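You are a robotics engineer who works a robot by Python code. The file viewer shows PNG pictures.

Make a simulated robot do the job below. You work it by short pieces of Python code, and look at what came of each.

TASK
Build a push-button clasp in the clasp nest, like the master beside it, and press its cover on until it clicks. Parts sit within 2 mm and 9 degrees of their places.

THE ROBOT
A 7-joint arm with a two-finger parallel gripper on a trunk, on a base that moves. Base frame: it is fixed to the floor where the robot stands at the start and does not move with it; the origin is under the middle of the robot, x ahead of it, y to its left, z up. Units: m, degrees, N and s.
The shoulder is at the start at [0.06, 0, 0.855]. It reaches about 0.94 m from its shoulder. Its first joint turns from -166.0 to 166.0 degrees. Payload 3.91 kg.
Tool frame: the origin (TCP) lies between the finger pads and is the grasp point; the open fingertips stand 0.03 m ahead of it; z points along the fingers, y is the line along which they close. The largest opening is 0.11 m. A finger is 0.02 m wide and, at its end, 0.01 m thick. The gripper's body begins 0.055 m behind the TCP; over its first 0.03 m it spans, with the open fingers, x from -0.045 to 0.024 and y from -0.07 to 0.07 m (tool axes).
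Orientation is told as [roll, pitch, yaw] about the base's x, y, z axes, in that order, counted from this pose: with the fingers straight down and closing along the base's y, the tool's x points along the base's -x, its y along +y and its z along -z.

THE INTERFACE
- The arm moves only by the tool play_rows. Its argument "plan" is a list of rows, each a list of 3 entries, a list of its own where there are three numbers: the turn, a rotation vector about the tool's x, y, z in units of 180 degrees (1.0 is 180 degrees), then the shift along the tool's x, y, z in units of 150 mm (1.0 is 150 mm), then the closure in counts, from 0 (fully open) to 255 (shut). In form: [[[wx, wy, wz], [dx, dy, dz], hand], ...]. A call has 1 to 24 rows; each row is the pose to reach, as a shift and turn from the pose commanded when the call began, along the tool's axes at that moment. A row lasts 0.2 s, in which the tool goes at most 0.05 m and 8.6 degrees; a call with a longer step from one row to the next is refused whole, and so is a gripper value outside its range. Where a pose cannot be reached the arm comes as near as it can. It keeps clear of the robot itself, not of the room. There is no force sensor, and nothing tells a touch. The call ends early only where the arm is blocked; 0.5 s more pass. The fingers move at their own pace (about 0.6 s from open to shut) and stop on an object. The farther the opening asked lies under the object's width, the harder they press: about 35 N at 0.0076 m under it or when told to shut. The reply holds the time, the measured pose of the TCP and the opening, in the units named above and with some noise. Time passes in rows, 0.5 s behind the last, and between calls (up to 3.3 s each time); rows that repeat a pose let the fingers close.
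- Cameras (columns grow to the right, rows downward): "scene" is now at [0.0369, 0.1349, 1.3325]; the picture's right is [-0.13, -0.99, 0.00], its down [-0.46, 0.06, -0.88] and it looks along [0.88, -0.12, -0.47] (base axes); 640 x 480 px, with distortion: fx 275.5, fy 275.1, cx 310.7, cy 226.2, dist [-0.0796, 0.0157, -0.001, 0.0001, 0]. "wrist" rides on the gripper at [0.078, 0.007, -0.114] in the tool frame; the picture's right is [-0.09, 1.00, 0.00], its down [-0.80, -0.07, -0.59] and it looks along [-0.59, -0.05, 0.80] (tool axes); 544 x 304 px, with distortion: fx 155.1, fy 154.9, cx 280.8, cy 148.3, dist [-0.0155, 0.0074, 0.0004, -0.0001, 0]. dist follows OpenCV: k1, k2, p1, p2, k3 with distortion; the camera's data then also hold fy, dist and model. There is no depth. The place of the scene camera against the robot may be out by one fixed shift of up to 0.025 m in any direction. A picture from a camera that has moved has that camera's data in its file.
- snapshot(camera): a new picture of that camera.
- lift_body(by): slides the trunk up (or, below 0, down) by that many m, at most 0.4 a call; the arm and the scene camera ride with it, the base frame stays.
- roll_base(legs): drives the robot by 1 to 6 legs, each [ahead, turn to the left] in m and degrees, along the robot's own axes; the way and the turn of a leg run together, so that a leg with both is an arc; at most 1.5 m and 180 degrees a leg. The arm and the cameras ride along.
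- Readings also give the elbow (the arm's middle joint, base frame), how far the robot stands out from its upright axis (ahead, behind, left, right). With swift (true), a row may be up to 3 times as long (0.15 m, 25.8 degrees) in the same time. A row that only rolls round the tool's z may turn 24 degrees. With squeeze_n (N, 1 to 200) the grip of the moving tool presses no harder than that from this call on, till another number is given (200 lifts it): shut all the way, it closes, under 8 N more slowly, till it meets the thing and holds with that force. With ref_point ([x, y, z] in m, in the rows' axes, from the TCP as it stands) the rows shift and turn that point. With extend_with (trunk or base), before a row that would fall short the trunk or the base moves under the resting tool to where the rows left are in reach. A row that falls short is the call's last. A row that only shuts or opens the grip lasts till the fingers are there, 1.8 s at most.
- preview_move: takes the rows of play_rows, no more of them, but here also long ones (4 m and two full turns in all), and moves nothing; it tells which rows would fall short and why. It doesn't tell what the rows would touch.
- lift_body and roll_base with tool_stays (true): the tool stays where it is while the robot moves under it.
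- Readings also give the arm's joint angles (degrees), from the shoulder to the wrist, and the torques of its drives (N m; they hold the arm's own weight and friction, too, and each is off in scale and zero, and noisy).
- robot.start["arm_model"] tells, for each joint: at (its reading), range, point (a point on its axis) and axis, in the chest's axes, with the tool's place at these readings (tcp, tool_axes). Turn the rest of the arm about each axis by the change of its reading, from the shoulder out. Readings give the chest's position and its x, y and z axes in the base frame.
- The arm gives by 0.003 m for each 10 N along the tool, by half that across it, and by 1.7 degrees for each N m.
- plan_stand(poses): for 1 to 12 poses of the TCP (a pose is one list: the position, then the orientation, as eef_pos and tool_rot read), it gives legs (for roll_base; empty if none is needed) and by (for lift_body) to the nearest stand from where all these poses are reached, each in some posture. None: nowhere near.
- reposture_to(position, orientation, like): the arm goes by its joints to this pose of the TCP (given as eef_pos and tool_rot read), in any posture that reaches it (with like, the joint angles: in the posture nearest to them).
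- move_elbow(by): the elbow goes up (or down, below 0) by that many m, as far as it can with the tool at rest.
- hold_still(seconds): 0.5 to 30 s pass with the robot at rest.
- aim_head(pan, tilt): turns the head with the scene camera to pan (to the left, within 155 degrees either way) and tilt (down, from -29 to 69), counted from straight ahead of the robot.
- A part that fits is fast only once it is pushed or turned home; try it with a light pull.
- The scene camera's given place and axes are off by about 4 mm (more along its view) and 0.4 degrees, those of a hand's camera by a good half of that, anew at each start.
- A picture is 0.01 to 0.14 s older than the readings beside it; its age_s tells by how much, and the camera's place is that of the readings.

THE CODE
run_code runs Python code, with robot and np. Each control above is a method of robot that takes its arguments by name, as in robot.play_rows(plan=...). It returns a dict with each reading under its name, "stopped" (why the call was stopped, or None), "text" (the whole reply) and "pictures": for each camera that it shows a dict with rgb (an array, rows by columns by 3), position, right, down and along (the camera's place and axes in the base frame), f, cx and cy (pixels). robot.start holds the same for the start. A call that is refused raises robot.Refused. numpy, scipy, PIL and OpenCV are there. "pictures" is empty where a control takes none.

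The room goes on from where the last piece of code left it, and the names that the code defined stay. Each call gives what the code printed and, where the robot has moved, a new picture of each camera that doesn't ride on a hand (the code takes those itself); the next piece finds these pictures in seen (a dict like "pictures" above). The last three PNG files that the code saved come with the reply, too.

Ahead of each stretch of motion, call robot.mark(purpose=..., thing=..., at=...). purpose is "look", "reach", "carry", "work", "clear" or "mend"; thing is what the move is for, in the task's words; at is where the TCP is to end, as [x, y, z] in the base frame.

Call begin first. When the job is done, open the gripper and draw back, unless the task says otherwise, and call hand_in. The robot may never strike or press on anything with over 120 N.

Request:
begin()

```text
The code runs in /workdir/runs/start0.
time_s: 0.0
eef_pos: [0.3719, 0.1712, 1.0673]
tool_rot: [0.0, 0.0, 0.0]
gripper_width: 0.1097
joint angles: [-20.6, -4.8, 7.5, 95.1, 0.6, 89.6, 28.0]
joint torques: [-0.5, -7.38, 0.68, -8.9, -0.04, -0.06, 0.01]
elbow: [0.0656, 0.0063, 1.2382]
trunk travel left (down, up): [-0.3, 0.31]
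robot x, y, heading: [-0.0011, -0.0002, -0.0]
stands out: [0.425, 0.25, 0.258, 0.258]
chest position: [0.0007, 0.0022, 0.854]
chest axes: [[1.0, 0.0, 0.0], [0.0, 1.0, -0.0001], [0.0, 0.0001, 1.0]]
head pan, tilt: [-7.6, 27.9]
at 0 s; pictures: scene
```

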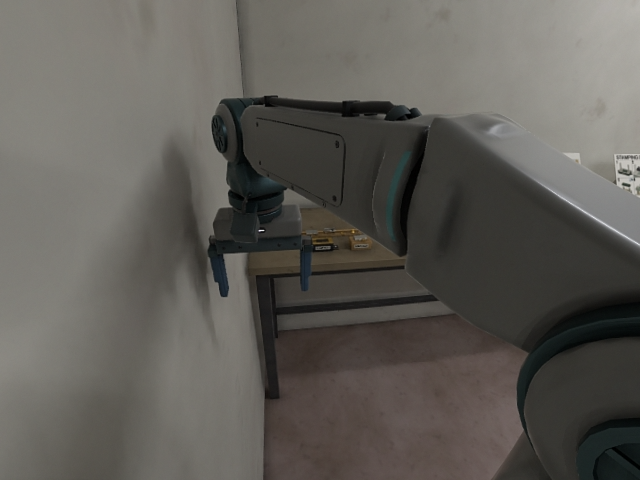

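```python
from PIL import Image
import json
def show(d,depth=0):
    for k,v in d.items():
        if k=='pictures':
            for c,p in v.items():
                print(c,{a:(b if a!='rgb' else b.shape) for a,b in p.items()})
        else: print(k,':',v)
show(robot.start)
r=robot.snapshot(camera='wrist'); show(r)
Image.fromarray(r['pictures']['wrist']['rgb']).resize((1088,608),Image.LANCZOS).save('w.png')
r=robot.snapshot(camera='scene')
Image.fromarray(r['pictures']['scene']['rgb']).crop((230,160,450,325)).resize((1100,825),Image.LANCZOS).save('s.png')
print([m for m in dir(robot) if not m.startswith('_')])
```

```text
stopped : None
text : time_s: 0.0
eef_pos: [0.3719, 0.1712, 1.0673]
tool_rot: [0.0, 0.0, 0.0]
gripper_width: 0.1097
joint angles: [-20.6, -4.8, 7.5, 95.1, 0.6, 89.6, 28.0]
joint torques: [-0.5, -7.38, 0.68, -8.9, -0.04, -0.06, 0.01]
elbow: [0.0656, 0.0063, 1.2382]
trunk travel left (down, up): [-0.3, 0.31]
robot x, y, heading: [-0.0011, -0.0002, -0.0]
stands out: [0.425, 0.25, 0.258, 0.258]
chest position: [0.0007, 0.0022, 0.854]
chest axes: [[1.0, 0.0, 0.0], [0.0, 1.0, -0.0001], [0.0, 0.0001, 1.0]]
head pan, tilt: [-7.6, 27.9]
time_s : 0.0
eef_pos : [0.3719, 0.1712, 1.0673]
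tool_rot : [0.0, 0.0, 0.0]
gripper_width : 0.1097
joint angles : [-20.6, -4.8, 7.5, 95.1, 0.6, 89.6, 28.0]
joint torques : [-0.5, -7.38, 0.68, -8.9, -0.04, -0.06, 0.01]
elbow : [0.0656, 0.0063, 1.2382]
trunk travel left (down, up) : [-0.3, 0.31]
robot x, y, heading : [-0.0011, -0.0002, -0.0]
stands out : [0.425, 0.25, 0.258, 0.258]
chest position : [0.0007, 0.0022, 0.854]
chest axes : [[1.0, 0.0, 0.0], [0.0, 1.0, -0.0001], [0.0, 0.0001, 1.0]]
head pan, tilt : [-7.6, 27.9]
scene {'position': array([0.0369, 0.1349, 1.3325]), 'right': array([-1.330e-01, -9.911e-01,  1.000e-04]), 'down': array([-0.4645,  0.0622, -0.8834]), 'along': array([ 0.8755, -0.1175, -0.4686]), 'f': 275.5, 'cx': 310.7, 'cy': 226.2, 'fy': 275.1, 'dist': array([-0.0796,  0.0157, -0.001 ,  0.0001,  0.    ]), 'model': 'radial', 'age_s': 0.087, 'rgb': (480, 640, 3)}
wrist {'position': array([0.2944, 0.1781, 1.1822]), 'right': array([8.810e-02, 9.961e-01, 4.000e-04]), 'down': array([ 0.8009, -0.0712,  0.5945]), 'along': array([ 0.5922, -0.0521, -0.8041]), 'f': 155.1, 'cx': 280.8, 'cy': 148.3, 'fy': 154.9, 'dist': array([-0.0155,  0.0074,  0.0004, -0.0001,  0.    ]), 'model': 'radial', 'age_s': 0.069, 'rgb': (304, 544, 3)}
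arm_model : {'at': [-20.59, -4.82, 7.47, 95.14, 0.63, 89.63, 28.03], 'range': [[-164.0, 164.0], [-84.0, 118.0], [-147.0, 147.0], [2.0, 147.0], [-164.0, 164.0], [-115.0, 115.0], [-172.0, 172.0]], 'point': [[0.06, -0.0001, -0.1599], [0.06, -0.0001, 0.0001], [0.051, -0.0035, 0.1137], [0.0633, 0.0064, 0.3819], [0.1622, 0.0595, 0.419], [0.3723, 0.1713, 0.4175], [0.3723, 0.1713, 0.3475]], 'axis': [[0.0, 0.0001, -1.0], [-0.3517, 0.9361, 0.0001], [-0.0786, -0.0297, 0.9965], [-0.47, 0.8826, -0.0108], [0.8827, 0.47, -0.0063], [-0.47, 0.8827, 0.0001], [0.0001, 0.0002, -1.0]], 'slides': [False, False, False, False, False, False, False], 'tcp': [0.3723, 0.1714, 0.2125], 'tool_axes': [[-1.0, -0.0001, -0.0001], [-0.0001, 1.0, 0.0002], [0.0001, 0.0002, -1.0]]}
stopped : None
text : taken
taken : 
wrist {'position': array([0.2944, 0.1781, 1.1822]), 'right': array([8.810e-02, 9.961e-01, 4.000e-04]), 'down': array([ 0.8009, -0.0712,  0.5945]), 'along': array([ 0.5922, -0.0521, -0.8041]), 'f': 155.1, 'cx': 280.8, 'cy': 148.3, 'fy': 154.9, 'dist': array([-0.0155,  0.0074,  0.0004, -0.0001,  0.    ]), 'model': 'radial', 'age_s': 0.069, 'rgb': (304, 544, 3)}
['Refused', 'start']
at 0 s; pictures: w.png, s.png
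```

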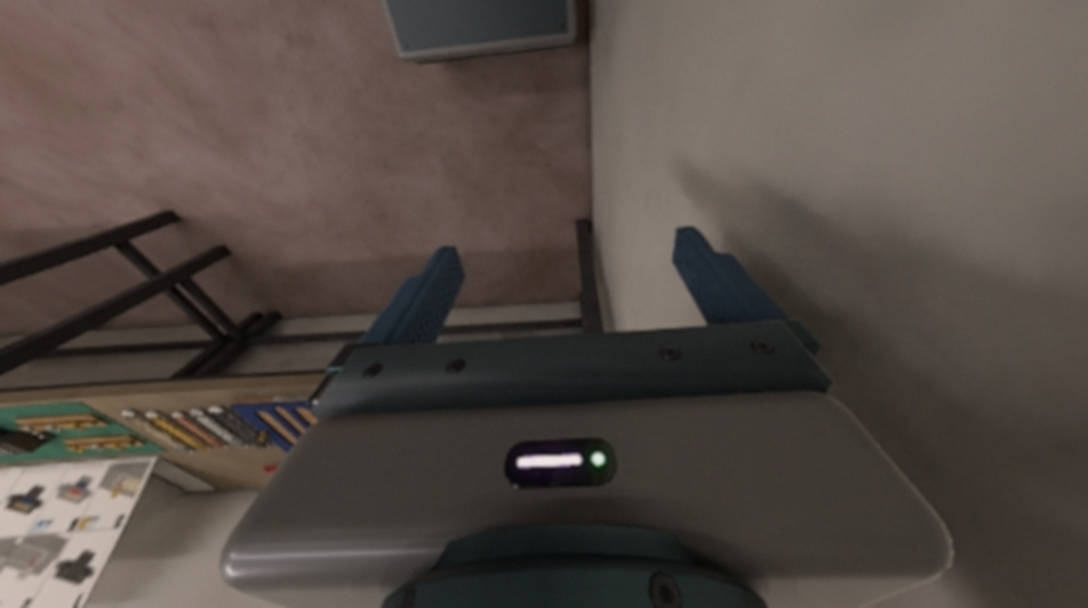

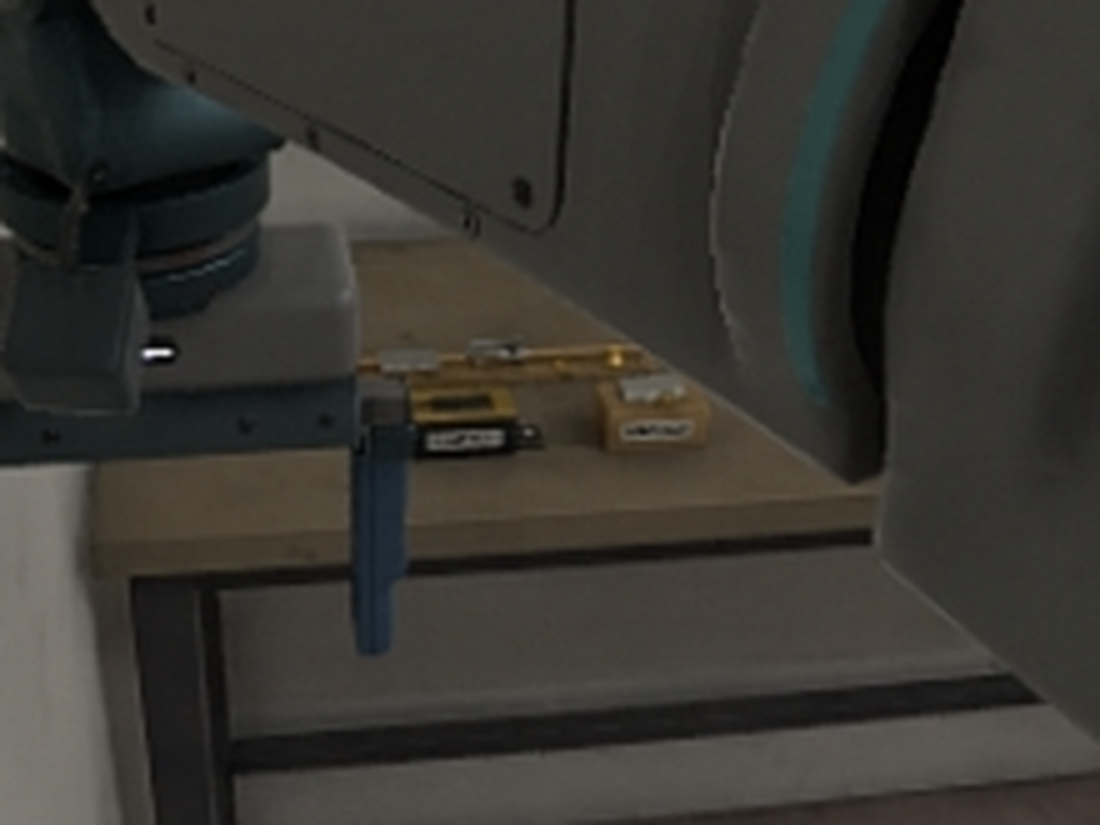

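```python
import cv2
from scipy.spatial.transform import Rotation as Rot
np.set_printoptions(precision=4,suppress=True,linewidth=150)
def Kof(p): return np.array([[p['f'],0,p['cx']],[0,p.get('fy',p['f']),p['cy']],[0,0,1.]])
def Rof(p): return np.array([p['right'],p['down'],p['along']]).T
def ray(p,uv):
    n=cv2.undistortPoints(np.array([[uv]],float),Kof(p),np.array(p['dist'],float))[0,0]
    d=Rof(p)@np.array([n[0],n[1],1.]); return np.array(p['position']),d/np.linalg.norm(d)
def onz(p,uv,z):
    o,d=ray(p,uv); return o+d*(z-o[2])/d[2]
def onx(p,uv,x):
    o,d=ray(p,uv); return o+d*(x-o[0])/d[0]
def proj(p,X):
    X=np.atleast_2d(np.array(X,float)); Xc=(X-np.array(p['position']))@Rof(p)
    return cv2.projectPoints(Xc,np.zeros(3),np.zeros(3),Kof(p),np.array(p['dist'],float))[0][:,0]
def crop(p,box,s,name,gam=1.0):
    a=p['rgb'] if isinstance(p,dict) else p
    im=Image.fromarray(np.clip(255*(np.clip(a,0,255)/255.)**gam,0,255).astype(np.uint8)).crop(box)
    im.resize((int(im.width*s),int(im.height*s)),Image.BICUBIC).save(name)
S0=robot.snapshot(camera='scene')['pictures']['scene']; W0=robot.snapshot(camera='wrist')['pictures']['wrist']
for uv in [(272,398),(263,478),(265,400),(277,331),(455,314)]: print(uv,onz(S0,uv,0))
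for uv in [(292,110),(295,20),(87,107),(112,125),(140,158),(200,30),(287,22)]: print('w',uv,onz(W0,uv,0))
xl=onz(S0,(272,398),0)[0]
for uv in [(249,268),(405,260),(320,250),(360,249)]: print(uv,onx(S0,uv,xl-0.02))
crop(W0,(0,150,200,304),6,'w.png',0.7)
crop(S0,(0,0,640,480),2,'s.png',0.7)
```

```text
(272, 398) [0.7989 0.2205 0.    ]
(263, 478) [0.4807 0.2619 0.    ]
(265, 400) [0.793 0.254 0.   ]
(277, 331) [1.2092 0.1833 0.    ]
(455, 314) [ 1.1785 -0.974   0.    ]
w (292, 110) [0.7919 0.2248 0.    ]
w (295, 20) [0.2321 0.2684 0.    ]
w (87, 107) [ 0.6209 -1.3962  0.    ]
w (112, 125) [ 0.7881 -1.3195  0.    ]
w (140, 158) [ 1.1603 -1.3131  0.    ]
w (200, 30) [ 0.2277 -0.3093  0.    ]
w (287, 22) [0.2372 0.2207 0.    ]
(249, 268) [0.7789 0.2375 0.7956]
(405, 260) [ 0.7789 -0.3003  0.7764]
(320, 250) [0.7789 0.0049 0.8456]
(360, 249) [ 0.7789 -0.13    0.8377]
at 0 s; pictures: w.png, s.png
```

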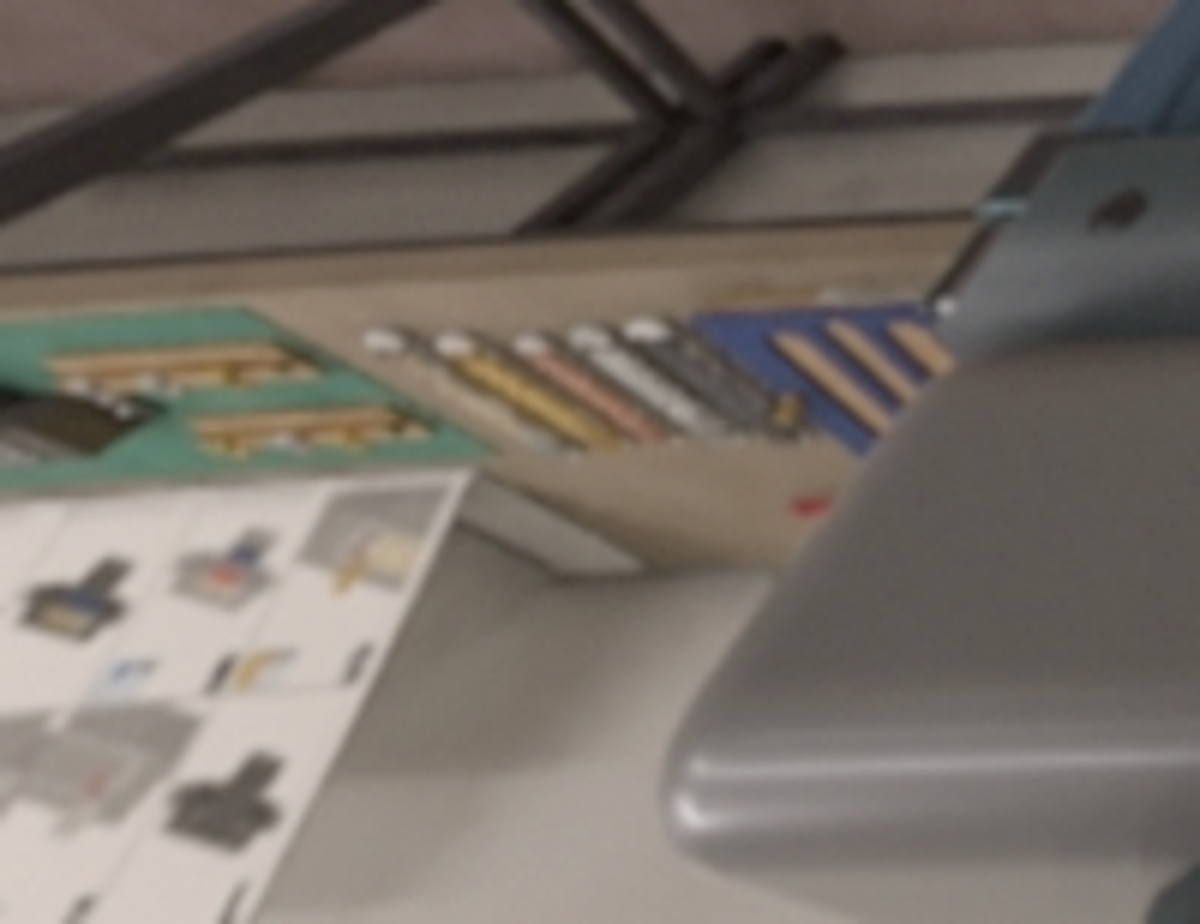

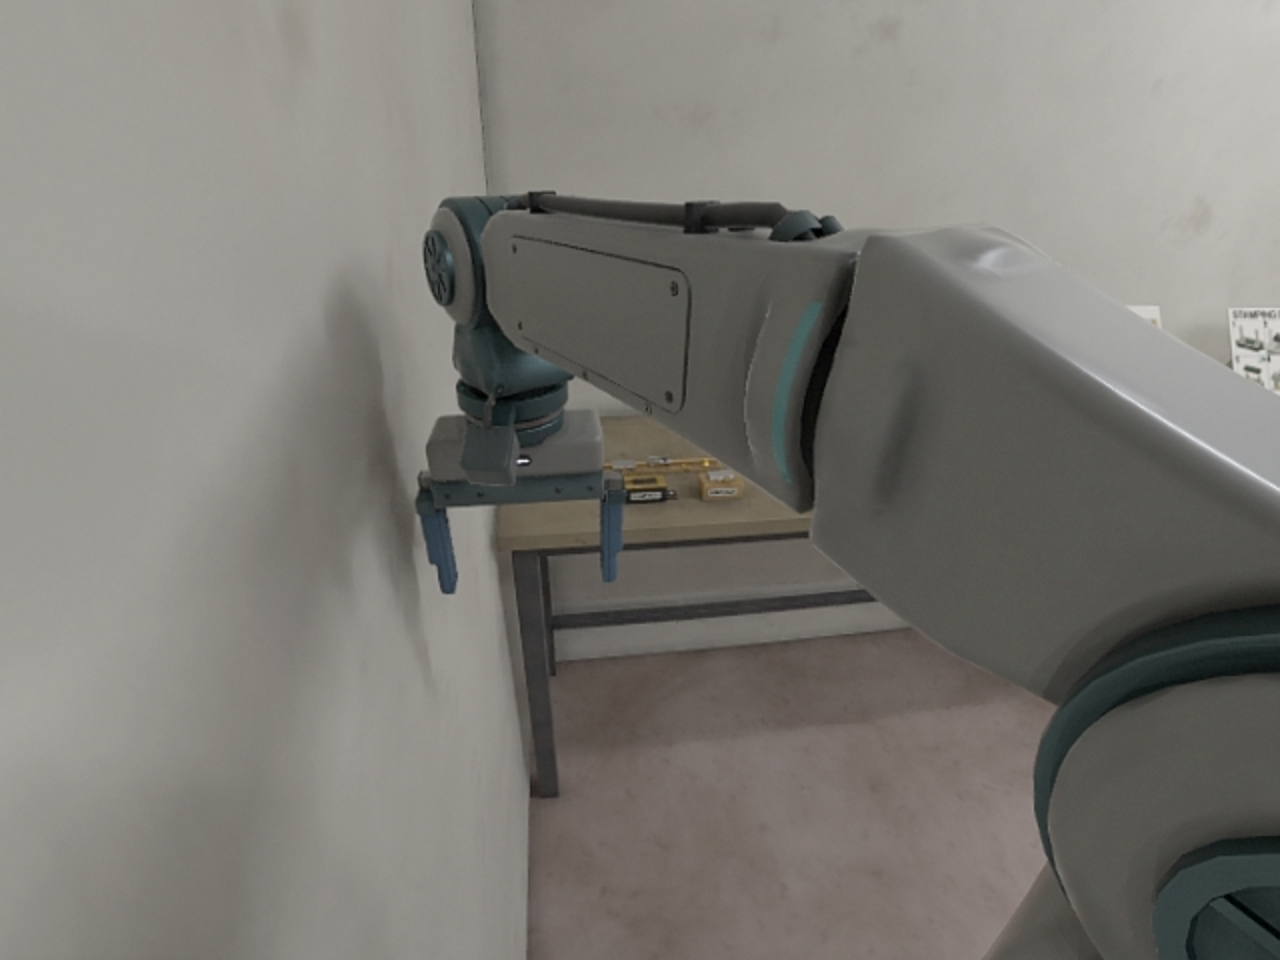

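```python
def avg(cam,n=6):
    ps=[robot.snapshot(camera=cam)['pictures'][cam] for _ in range(n)]
    p=dict(ps[-1]); p['rgb']=np.mean([q['rgb'].astype(float) for q in ps],0)
    p['var']=np.std([q['rgb'].astype(float) for q in ps],0).mean()
    for k in ['position','right','down','along']: p[k]=np.mean([q[k] for q in ps],0)
    return p
W0=avg('wrist'); S0=avg('scene'); print(W0['var'],S0['var'])
crop(W0,(170,0,370,170),5,'w.png',0.7)
crop(S0,(290,215,390,275),12,'s.png',0.7)
g=W0['rgb'].mean(2)
for v in range(2,105,12):
    d=np.diff(g[v,288:305]); i=d.argmax(); print(v,288+i+.5,onz(W0,(288+i+.5,v),0))
g=S0['rgb'][:,:,1]
for v in range(405,480,12):
    d=np.diff(g[v,255:272]); i=d.argmin(); print(v,255+i+.5,onz(S0,(255+i+.5,v),0))
print(onx(S0,(236,0),1.22),onx(S0,(243,95),1.22))
```

```text
4.581604561223844 0.6628709390116116
2 294.5 [0.1535 0.2683 0.    ]
14 294.5 [0.2048 0.2665 0.    ]
26 294.5 [0.2599 0.2644 0.    ]
38 294.5 [0.3191 0.2623 0.    ]
50 295.5 [0.3836 0.2663 0.    ]
62 295.5 [0.4526 0.264  0.    ]
74 295.5 [0.5274 0.2616 0.    ]
86 295.5 [0.6087 0.2589 0.    ]
98 296.5 [0.698  0.2636 0.    ]
405 263.5 [0.7696 0.261  0.    ]
417 263.5 [0.7141 0.2607 0.    ]
429 263.5 [0.6622 0.2605 0.    ]
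441 263.5 [0.6134 0.2603 0.    ]
453 262.5 [0.5681 0.2643 0.    ]
465 262.5 [0.5249 0.2641 0.    ]
477 262.5 [ 0.4842  0.2639 -0.    ]
[1.22   0.2361 1.6005] [1.22   0.2403 1.2926]
at 0 s; pictures: w.png, s.png
```

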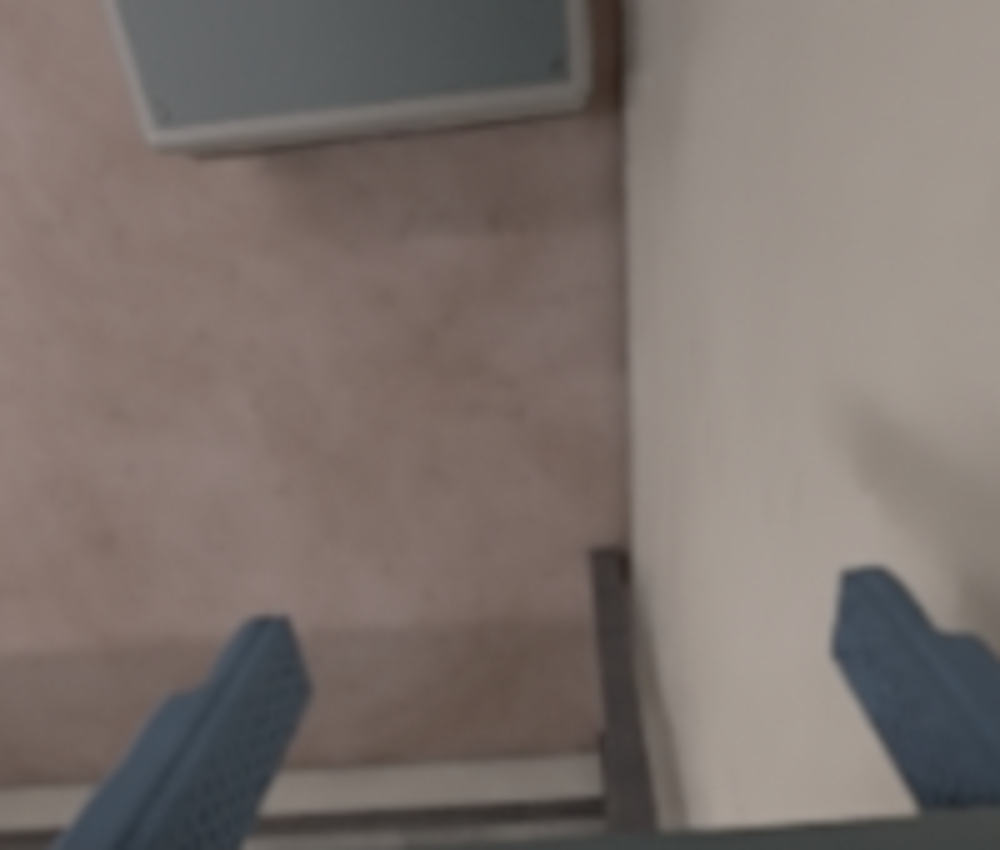

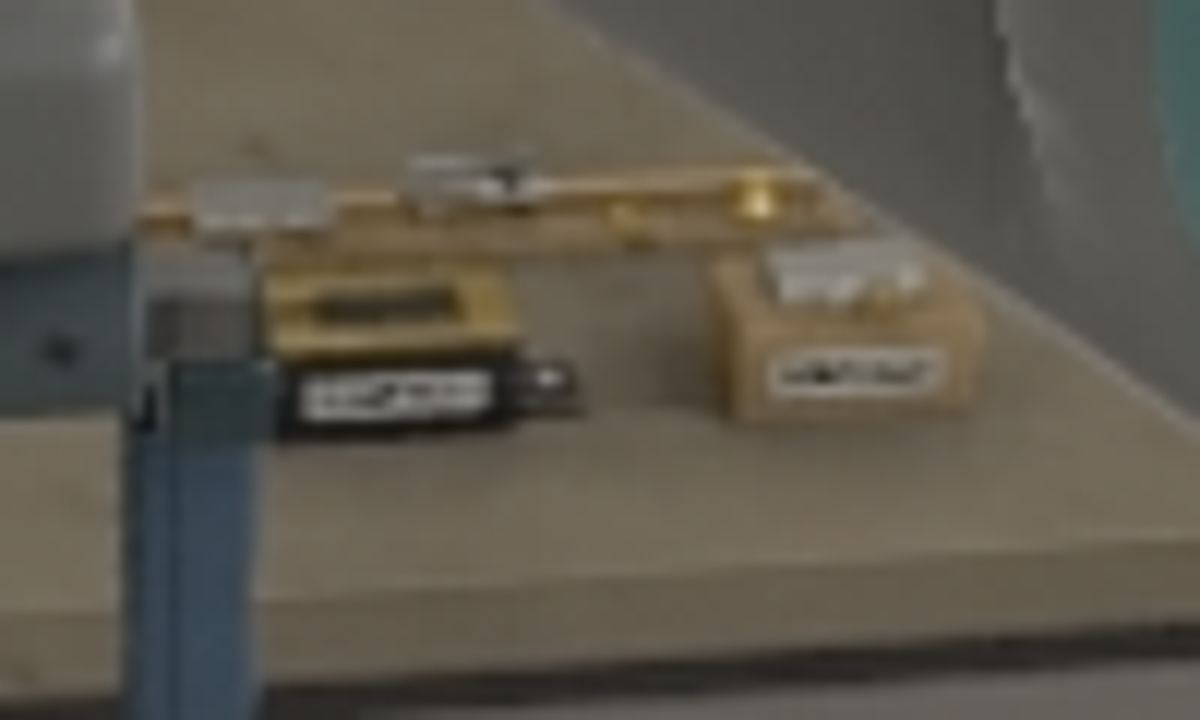

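```python
from scipy.spatial.transform import Slerp
R0=np.diag([-1.,1,-1])
def RT(rpy): return Rot.from_euler('xyz',rpy,degrees=True).as_matrix()@R0
def RPY(R): return Rot.from_matrix(R@R0.T).as_euler('xyz',degrees=True)
cmd={'p':np.array(robot.start['eef_pos']),'R':RT(robot.start['tool_rot']),'h':0}
last=robot.start
def brief(r):
    print({k:r.get(k) for k in ['stopped','time_s','eef_pos','tool_rot','gripper_width','joint torques']})
def rows_of(poses):
    out=[]
    for p,R,h in poses:
        w=Rot.from_matrix(cmd['R'].T@R).as_rotvec()/np.pi; d=cmd['R'].T@(np.array(p)-cmd['p'])/0.15
        out.append([[float(x) for x in w],[float(x) for x in d],float(h)])
    return out
def play(poses,**kw):
    global last
    for i in range(0,len(poses),24):
        ch=poses[i:i+24]
        r=robot.play_rows(plan=rows_of(ch),**kw); last=r
        cmd.update(p=np.array(ch[-1][0],float),R=ch[-1][1],h=ch[-1][2])
        if r['stopped']: print('STOPPED',r['text']); break
    brief(r); return r
def seg(p1,R1=None,h1=None,v=0.04,w=7.0,start=None,n=None,ease=True):
    p0,Ra,h0=start if start else (cmd['p'],cmd['R'],cmd['h'])
    R1=Ra if R1 is None else R1; h1=h0 if h1 is None else h1; p1=np.array(p1,float)
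    rv=Rot.from_matrix(Ra.T@R1).as_rotvec()
    k=1.5 if ease else 1.0
    if n is None: n=max(1,int(np.ceil(k*max(np.linalg.norm(p1-p0)/v,np.degrees(np.linalg.norm(rv))/w))))
    out=[]
    for i in range(1,n+1):
        t=i/n; s=t*t*(3-2*t) if ease else t
        out.append((p0+(p1-p0)*s,Ra@Rot.from_rotvec(rv*s).as_matrix(),h0+(h1-h0)*t))
    return out
robot.mark(purpose='reach',thing='clasp parts on the bench',at=[0.73,-0.22,1.03])
r=play(seg([0.35,-0.16,1.03],v=0.048))
print(r['text'])
r=robot.roll_base(legs=[[0.19,-14],[0.19,13]]); print(r['text'])
```

```text
{'stopped': None, 'time_s': 2.6, 'eef_pos': [0.3497, -0.16, 1.0279], 'tool_rot': [0.1, 0.0, 0.0], 'gripper_width': 0.1097, 'joint torques': [-0.69, -4.83, 1.91, -9.02, -0.15, -0.15, 0.04]}
time_s: 2.6
eef_pos: [0.3497, -0.16, 1.0279]
tool_rot: [0.1, 0.0, 0.0]
gripper_width: 0.1097
joint angles: [-2.1, -10.0, -26.2, 105.4, -4.3, 83.7, -23.3]
joint torques: [-0.69, -4.83, 1.91, -9.02, -0.15, -0.15, 0.04]
elbow: [0.026, -0.0183, 1.2336]
joints allow a turn about the tool's z of: [200.0, -200.0]
trunk travel left (down, up): [-0.3, 0.31]
robot x, y, heading: [-0.0011, -0.0002, -0.0]
stands out: [0.401, 0.25, 0.258, 0.258]
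chest position: [0.0007, 0.0021, 0.854]
chest axes: [[1.0, 0.0, -0.0001], [0.0, 1.0, 0.0001], [0.0001, -0.0001, 1.0]]
head pan, tilt: [-7.6, 27.9]
time_s: 5.5
eef_pos: [0.7224, -0.2075, 1.0291]
tool_rot: [0.1, 0.1, -0.6]
gripper_width: 0.1097
joint angles: [-2.1, -10.0, -26.1, 105.3, -4.4, 83.7, -23.1]
joint torques: [-0.67, -5.01, 1.5, -8.73, -0.04, -0.1, 0.0]
elbow: [0.4039, -0.0634, 1.2341]
trunk travel left (down, up): [-0.3, 0.31]
robot x, y, heading: [0.373, -0.0458, -0.3]
stands out: [0.402, 0.254, 0.258, 0.258]
chest position: [0.3725, -0.0464, 0.8545]
chest axes: [[1.0, -0.0092, 0.0], [0.0092, 1.0, 0.0], [0.0, 0.0, 1.0]]
head pan, tilt: [-7.6, 27.9]
at 6 s; pictures: scene
```

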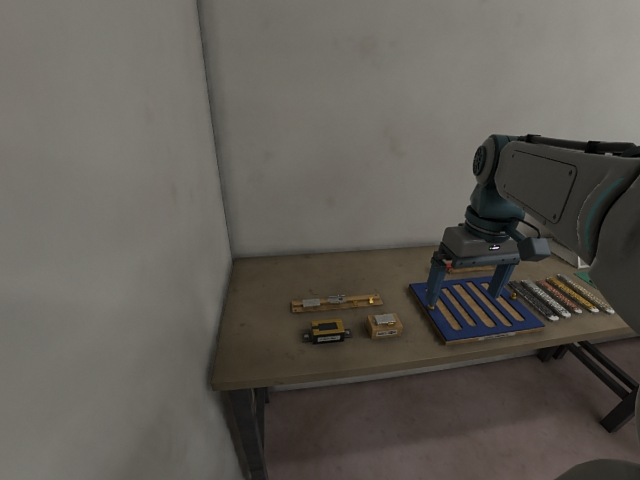

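```python
last=r
S1=avg('scene',10); W1=avg('wrist',10)
crop(S1,(280,280,415,355),10,'s.png',0.75)
crop(W1,(0,0,544,304),2.4,'w.png',0.8)
print({k:v for k,v in S1.items() if k!='rgb'}); print({k:v for k,v in W1.items() if k!='rgb'})
```

```text
{'position': array([0.4119, 0.0881, 1.3326]), 'right': array([-0.1421, -0.9899,  0.    ]), 'down': array([-0.4639,  0.0665, -0.8834]), 'along': array([ 0.8744, -0.1255, -0.4687]), 'f': 275.5, 'cx': 310.7, 'cy': 226.2, 'fy': 275.1, 'dist': array([-0.0796,  0.0157, -0.001 ,  0.0001,  0.    ]), 'model': 'radial', 'age_s': 0.085, 'var': np.float64(0.7061603157287208)}
{'position': array([ 0.646 , -0.2005,  1.1437]), 'right': array([0.0972, 0.9953, 0.0002]), 'down': array([ 0.7996, -0.0782,  0.5954]), 'along': array([ 0.5925, -0.0577, -0.8034]), 'f': 155.1, 'cx': 280.8, 'cy': 148.3, 'fy': 154.9, 'dist': array([-0.0155,  0.0074,  0.0004, -0.0001,  0.    ]), 'model': 'radial', 'age_s': 0.068, 'var': np.float64(5.171046285799379)}
at 6 s; pictures: s.png, w.png
```

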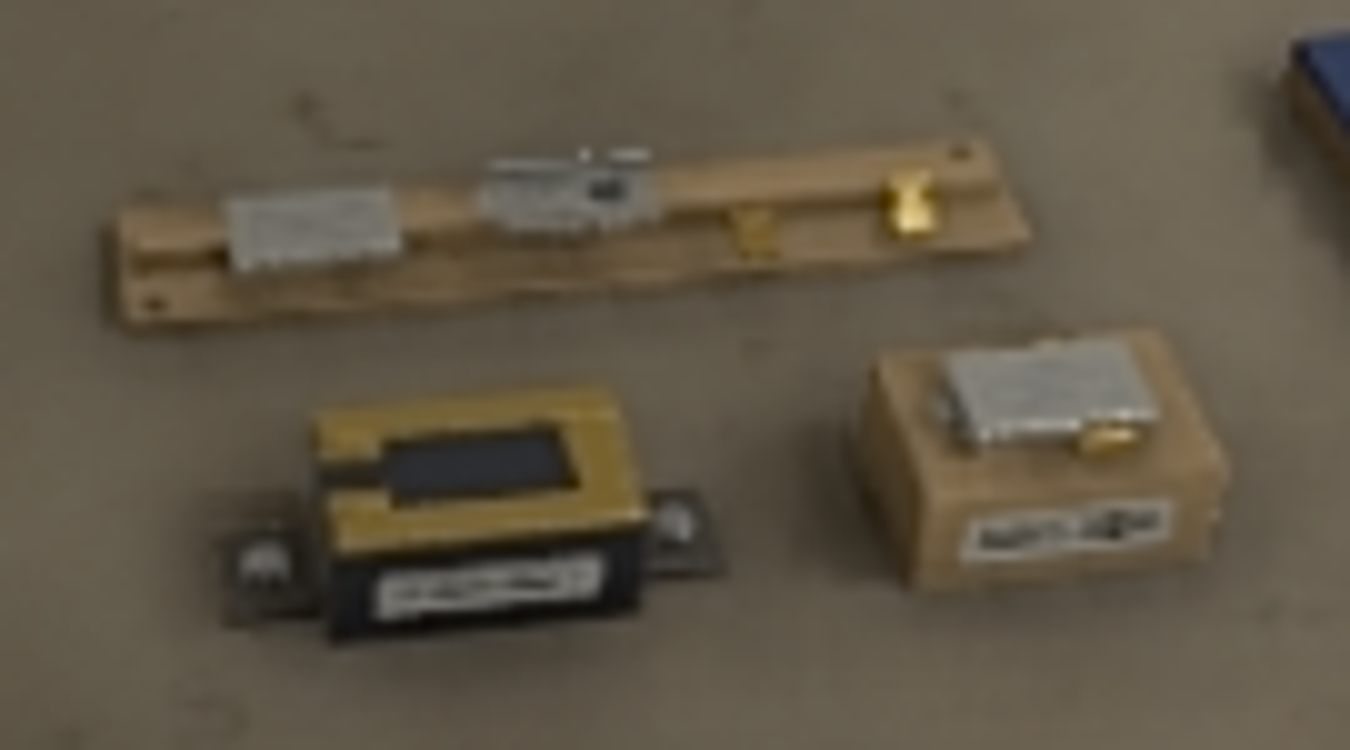

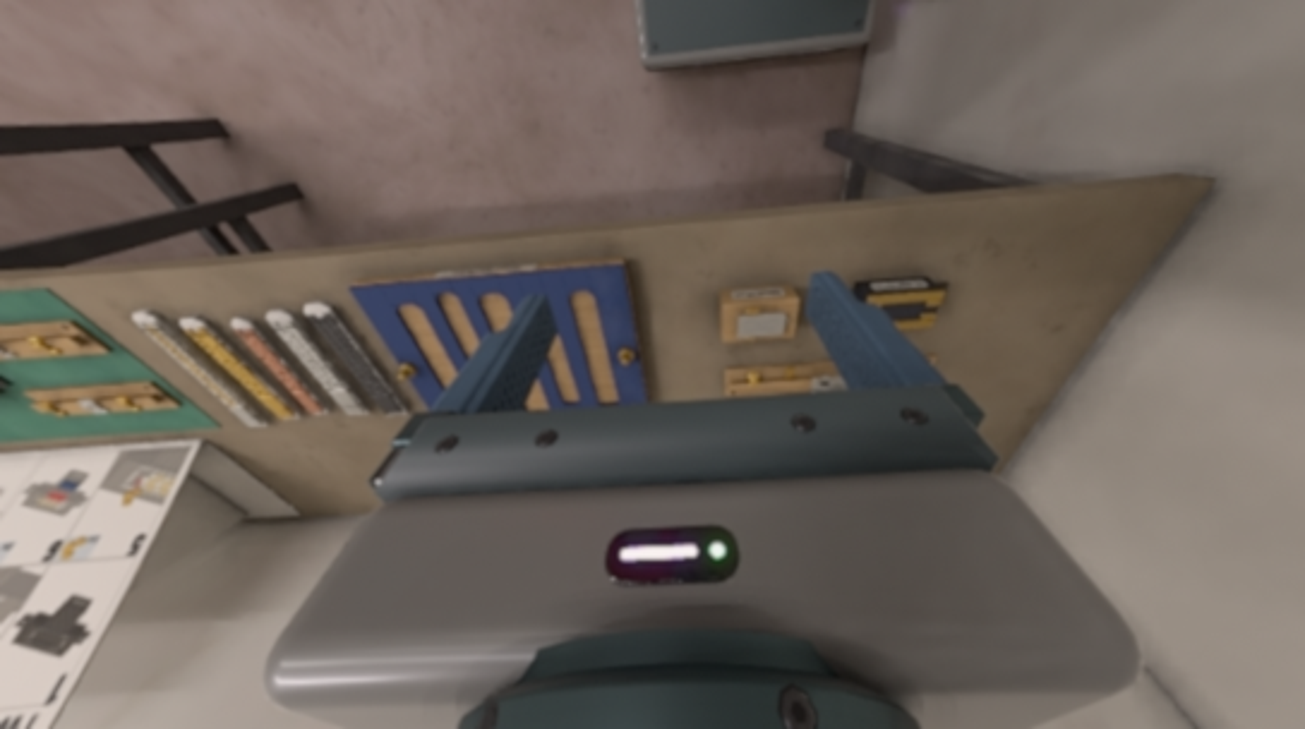

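```python
def tri(obs):
    A=np.zeros((3,3));b=np.zeros(3);rs=[]
    for p,uv in obs:
        o,d=ray(p,uv);M=np.eye(3)-np.outer(d,d);A+=M;b+=M@o;rs.append((o,d))
    X=np.linalg.solve(A,b); return X,np.array([np.linalg.norm(np.cross(X-o,d)) for o,d in rs])
def c2(x,y,box,s): return (box[0]+x/s-0.5,box[1]+y/s-0.5)
s=lambda x,y:c2(x,y,(280,280),10); w=lambda x,y:c2(x,y,(0,0),2.4)
print('master',tri([(S1,s(1050,385)),(W1,w(762,325))]))
print('gold R',tri([(S1,s(910,200)),(W1,w(752,378))]))
print('body hole',tri([(S1,s(607,190)),(W1,w(826,384))]))
print('nest corner',tri([(S1,s(337,553)),(W1,w(946,289))]))
print('table corner',tri([(S1,(211,386)),(W1,w(1212,181))]))
crop(W1,(285,105,405,175),11,'w.png',0.8)
```

```text
master (array([ 0.8272, -0.1402,  0.8613]), array([0.0007, 0.0007]))
gold R (array([ 0.9162, -0.1414,  0.8322]), array([0.0032, 0.0032]))
body hole (array([ 0.926 , -0.0626,  0.8387]), array([0.0024, 0.0024]))
nest corner (array([0.8159, 0.024 , 0.8465]), array([0.0018, 0.0018]))
table corner (array([0.7554, 0.2401, 0.8038]), array([0.0015, 0.0015]))
at 6 s; pictures: w.png
```

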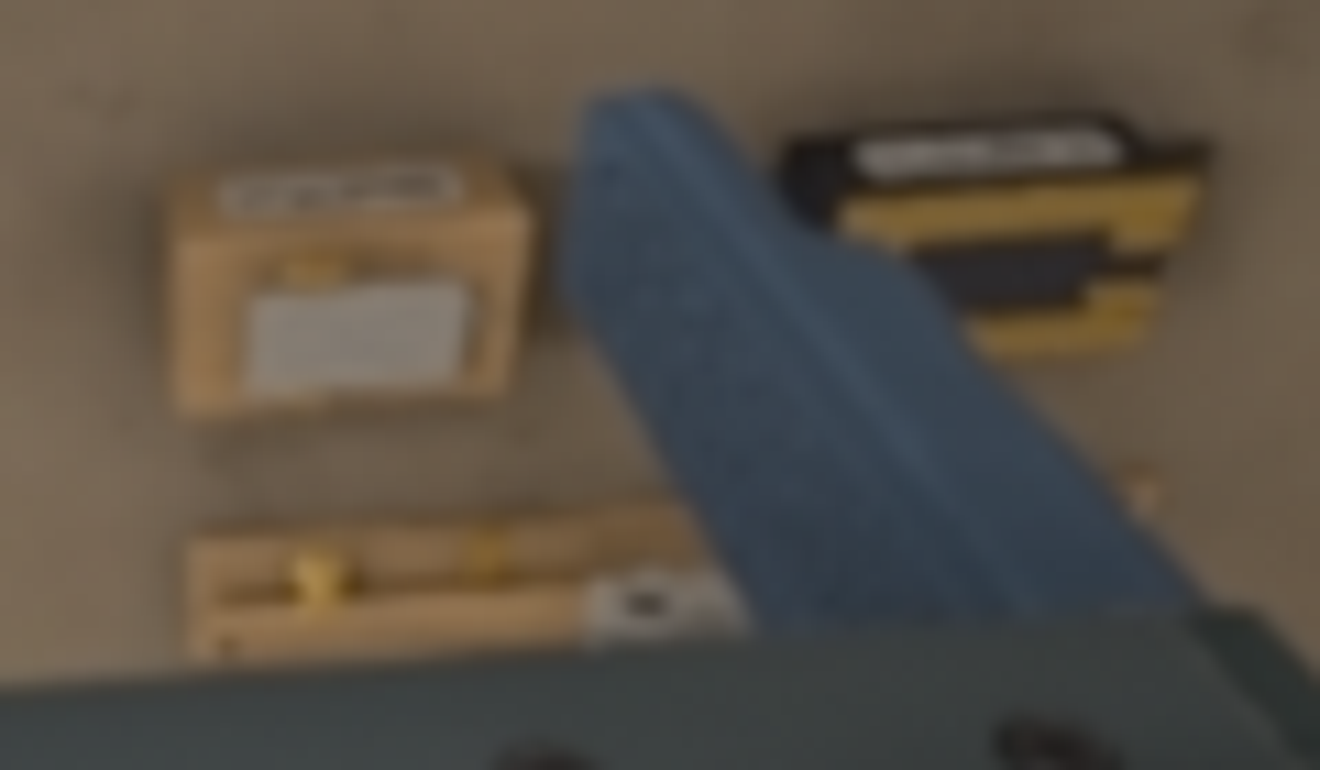

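```python
# commanded pose rode along with the base
ca=np.array(last['chest axes']); yawb=np.degrees(np.arctan2(ca[0][1],ca[0][0])); print(yawb)
cmd.update(p=np.array([0.7227,-0.2075,1.0305]),R=RT([0,0,-0.6]))
robot.mark(purpose='reach',thing='clasp body on the rack',at=[0.90,-0.09,0.915])
r=play(seg([0.83,-0.125,0.935],RT([0,0,-1.5]),0,v=0.048))
W2=avg('wrist',8); W2['r']=r
crop(W2,(150,20,430,190),5,'w.png',0.8)
```

```text
-0.5271063004302443
{'stopped': None, 'time_s': 7.2, 'eef_pos': [0.832, -0.1233, 0.9324], 'tool_rot': [-0.3, -0.1, -1.6], 'gripper_width': 0.1097, 'joint torques': [-0.31, -10.49, 0.3, -8.45, -0.01, -0.15, -0.05]}
at 7 s; pictures: scene, w.png
```

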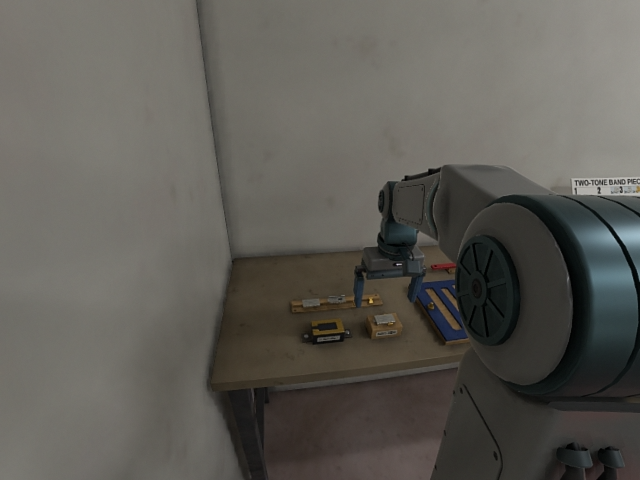

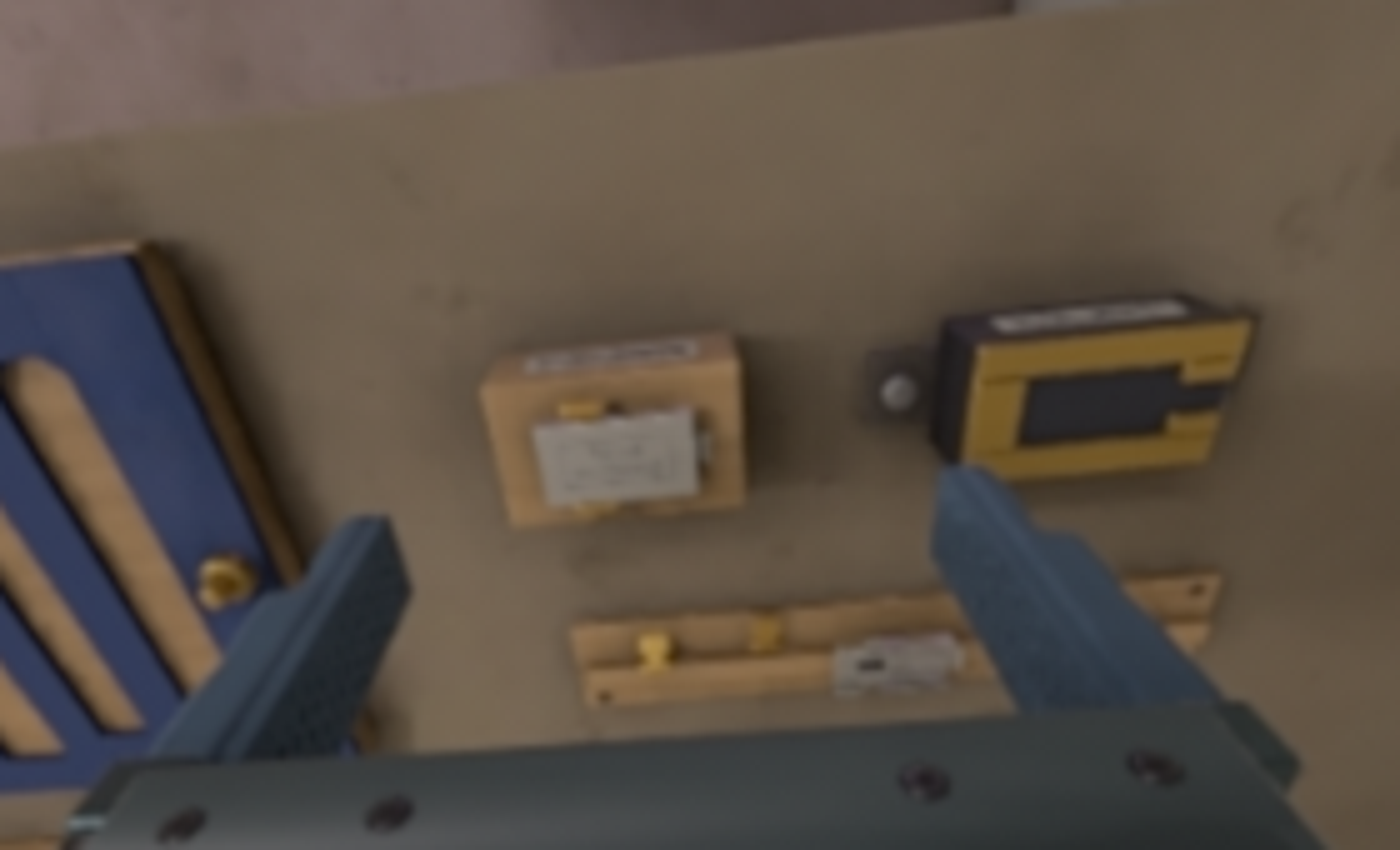

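```python
w1=lambda x,y:c2(x,y,(285,105),11); w2=lambda x,y:c2(x,y,(150,20),5)
for n,a,b,c in [('master',s(1050,385),w1(358,338),w2(617,458)),('goldR',s(910,200),w1(320,578),w2(655,652)),('goldL',s(755,228),w1(488,555),w2(767,630)),('hole',s(607,190),w1(647,603),w2(871,664)),('screw',s(960,152),w1(228,645),w2(604,696)),('nest',s(337,553),w1(1200,180),w2(1251,320))]:
    print(n,tri([(W1,b),(W2,c)]),tri([(S1,a),(W1,b),(W2,c)]))
print({k:v for k,v in W2.items() if k not in('rgb','r')}); print(r['text'])
```

```text
master (array([ 0.8412, -0.1364,  0.8407]), array([0.0008, 0.0008])) (array([ 0.8317, -0.1386,  0.858 ]), array([0.0032, 0.0022, 0.0047]))
goldR (array([ 0.932 , -0.1365,  0.811 ]), array([0.0012, 0.0012])) (array([ 0.9144, -0.1382,  0.8349]), array([0.0029, 0.004 , 0.0037]))
goldL (array([ 0.9289, -0.094 ,  0.8092]), array([0.0003, 0.0003])) (array([ 0.9133, -0.0983,  0.8315]), array([0.003 , 0.0034, 0.0023]))
hole (array([ 0.9377, -0.0576,  0.8227]), array([0.001, 0.001])) (array([ 0.9263, -0.0625,  0.8381]), array([0.0027, 0.0029, 0.0008]))
screw (array([ 0.9531, -0.1596,  0.81  ]), array([0.0008, 0.0008])) (array([ 0.9372, -0.1599,  0.8292]), array([0.0025, 0.0027, 0.0038]))
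nest (array([0.8272, 0.0374, 0.8272]), array([0.0004, 0.0004])) (array([0.8195, 0.0245, 0.8448]), array([0.0005, 0.0021, 0.0019]))
{'position': array([ 0.756 , -0.1146,  1.0463]), 'right': array([ 0.114 ,  0.9934, -0.0058]), 'down': array([ 0.7974, -0.0881,  0.5971]), 'along': array([ 0.5927, -0.0727, -0.8022]), 'f': 155.1, 'cx': 280.8, 'cy': 148.3, 'fy': 154.9, 'dist': array([-0.0155,  0.0074,  0.0004, -0.0001,  0.    ]), 'model': 'radial', 'age_s': 0.096, 'var': np.float64(3.3289599286465212)}
time_s: 7.2
eef_pos: [0.832, -0.1233, 0.9324]
tool_rot: [-0.3, -0.1, -1.6]
gripper_width: 0.1097
joint angles: [-7.6, 4.4, -18.9, 107.5, 1.3, 68.2, -10.8]
joint torques: [-0.31, -10.49, 0.3, -8.45, -0.01, -0.15, -0.05]
elbow: [0.4999, -0.0511, 1.2303]
joints allow a turn about the tool's z of: [180.0, -160.0]
trunk travel left (down, up): [-0.3, 0.31]
robot x, y, heading: [0.3731, -0.0458, -0.4]
stands out: [0.505, 0.254, 0.258, 0.258]
chest position: [0.3726, -0.0464, 0.8545]
chest axes: [[1.0, -0.0098, -0.0001], [0.0098, 1.0, -0.0001], [0.0001, 0.0001, 1.0]]
head pan, tilt: [-7.6, 27.9]
at 7 s; pictures: none, as the robot has not moved
```

```python
r=play(seg([0.925,-0.085,0.882],RT([0,0,-1.5]),0,v=0.04))
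W3=avg('wrist',16); W3['r']=r
crop(W3,(170,0,410,180),6,'w.png',0.8)
print({k:v for k,v in W3.items() if k not in('rgb','r')})
```

```text
{'stopped': None, 'time_s': 8.7, 'eef_pos': [0.9264, -0.085, 0.8821], 'tool_rot': [-0.2, -0.1, -1.6], 'gripper_width': 0.1097, 'joint torques': [-0.61, -15.26, -0.1, -8.29, -0.04, -0.12, -0.01]}
{'position': array([ 0.8498, -0.0772,  0.9952]), 'right': array([ 0.1134,  0.9936, -0.0041]), 'down': array([ 0.7978, -0.0887,  0.5964]), 'along': array([ 0.5922, -0.071 , -0.8028]), 'f': 155.1, 'cx': 280.8, 'cy': 148.3, 'fy': 154.9, 'dist': array([-0.0155,  0.0074,  0.0004, -0.0001,  0.    ]), 'model': 'radial', 'age_s': 0.069, 'var': np.float64(3.4574911976540137)}
at 9 s; pictures: scene, w.png
```

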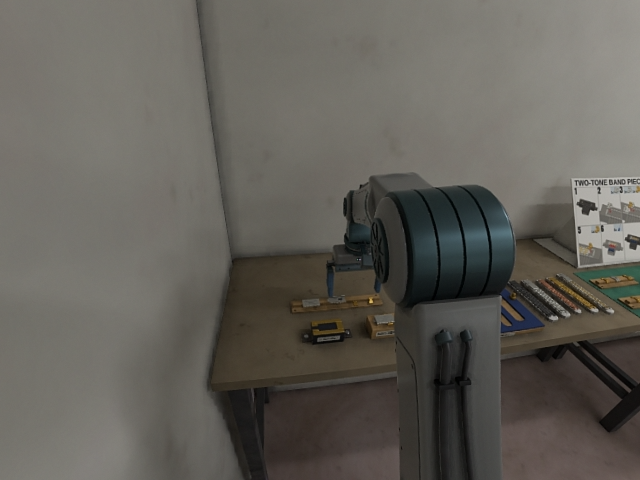

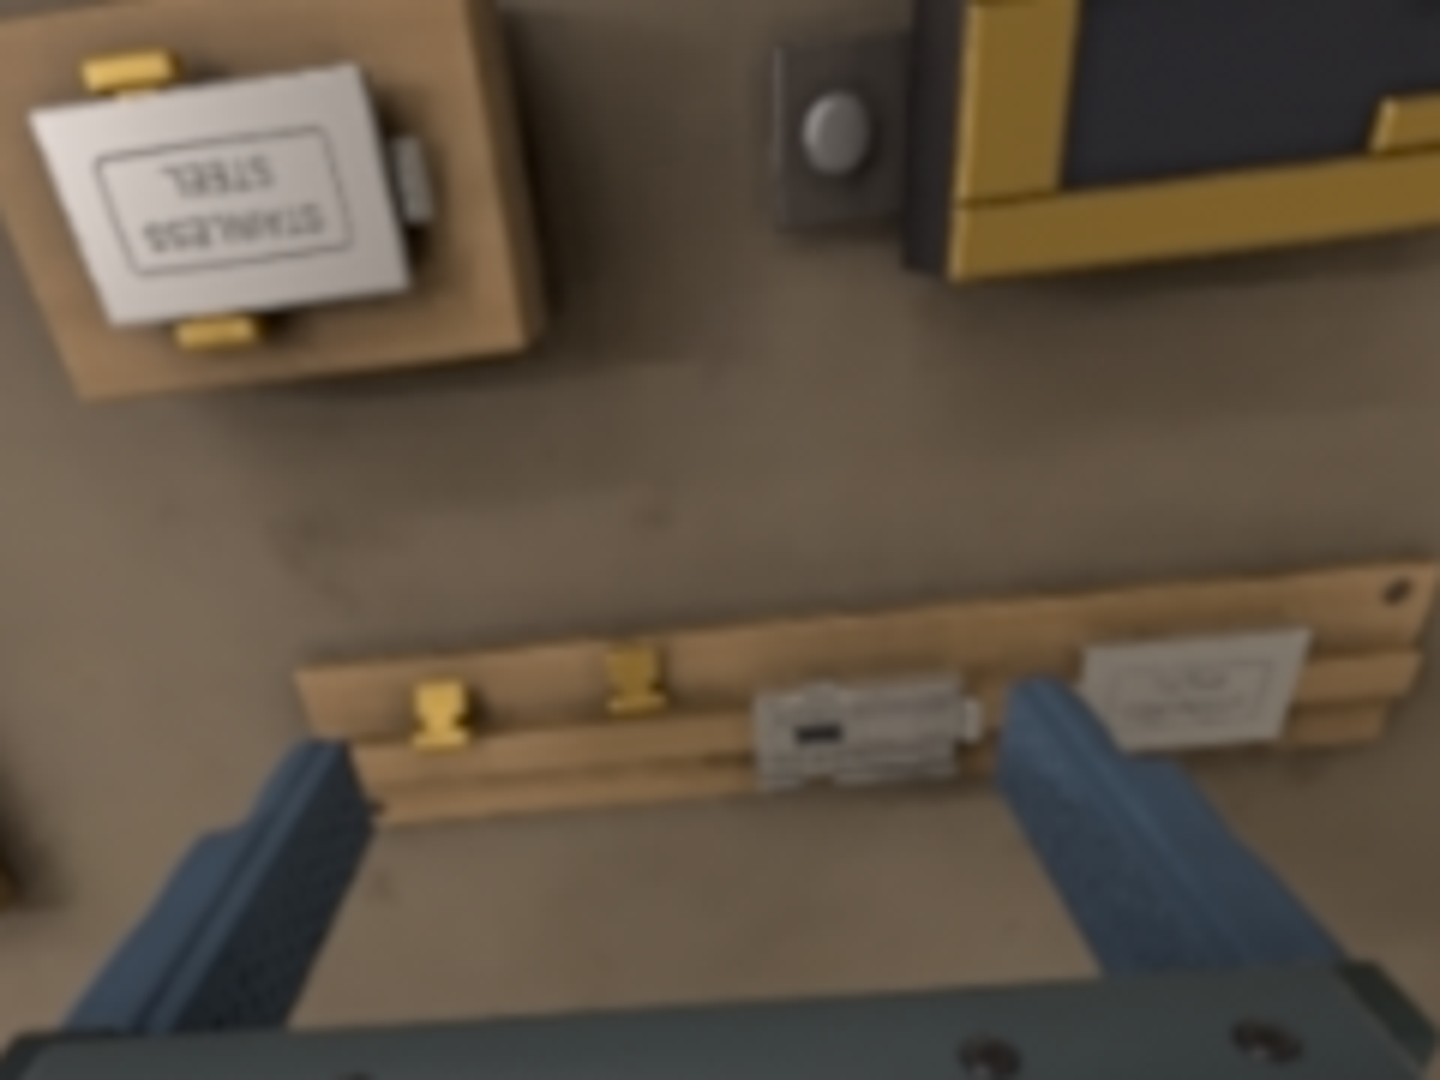

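```python
from scipy import ndimage as ndi
def deconv(a,sig=0.8,k=0.004):
    a=np.pad(a.astype(float),((16,16),(16,16),(0,0)),mode='reflect')
    fy=np.fft.fftfreq(a.shape[0])[:,None];fx=np.fft.fftfreq(a.shape[1])[None,:]
    H=np.exp(-2*np.pi**2*sig**2*(fx**2+fy**2)); G=H*(1+k)/(H*H+k)
    return np.real(np.fft.ifft2(np.fft.fft2(a,axes=(0,1))*G[...,None],axes=(0,1)))[16:-16,16:-16]
def sharp(p,sig=0.8,k=0.004):
    q=dict(p); q['rgb']=deconv(p['rgb'],sig,k); return q
def ortho(p,cx,cy,z,hx,hy,res=0.0001,grid=0.005,gam=0.8,name=None):
    # up = +x, left = +y
    xs=cx+hx-np.arange(int(round(2*hx/res)))*res; ys=cy+hy-np.arange(int(round(2*hy/res)))*res
    X,Y=np.meshgrid(xs,ys,indexing='ij'); P=np.stack([X,Y,np.full_like(X,z)],-1).reshape(-1,3)
    uv=projf(p,P).reshape(*X.shape,2).astype(np.float32)
    im=cv2.remap(p['rgb'].astype(np.float32),uv[...,0],uv[...,1],cv2.INTER_LANCZOS4)
    im=np.ascontiguousarray(np.clip(255*(np.clip(im,0,255)/255)**gam,0,255).astype(np.uint8))
    if grid:
        for x in np.arange(np.ceil((cx-hx)/grid)*grid,cx+hx,grid):
            i=int(round((cx+hx-x)/res)); cv2.line(im,(0,i),(10,i),(0,255,255),1); cv2.putText(im,'%.0f'%(x*1000),(12,i+4),0,0.4,(0,255,255),1)
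            for y in np.arange(np.ceil((cy-hy)/grid)*grid,cy+hy,grid):
                j=int(round((cy+hy-y)/res)); cv2.circle(im,(j,i),1,(0,255,255),-1)
        for y in np.arange(np.ceil((cy-hy)/grid)*grid,cy+hy,grid):
            j=int(round((cy+hy-y)/res)); cv2.line(im,(j,0),(j,10),(0,255,255),1); cv2.putText(im,'%.0f'%(y*1000),(j-14,22),0,0.4,(0,255,255),1)
    if name: Image.fromarray(im).save(name)
    return im
def projf(p,X):
    Xc=(np.atleast_2d(X)-np.array(p['position']))@Rof(p); x=Xc[:,0]/Xc[:,2];y=Xc[:,1]/Xc[:,2]
    k1,k2,p1,p2,k3=p['dist']; r2=x*x+y*y; f=1+k1*r2+k2*r2*r2+k3*r2**3
    xd=x*f+2*p1*x*y+p2*(r2+2*x*x); yd=y*f+p1*(r2+2*y*y)+2*p2*x*y
    return np.stack([p['f']*xd+p['cx'],p['fy']*yd+p['cy']],-1)
W3=avg('wrist',40); W3['r']=r
W3s=sharp(W3,0.85,0.004)
crop(W3s,(225,95,295,140),20,'a.png',0.8)
crop(W3s,(285,100,355,145),20,'b.png',0.8)
crop(W3s,(170,0,270,70),14,'c.png',0.8)
```

```text
at 9 s; pictures: a.png, b.png, c.png
```

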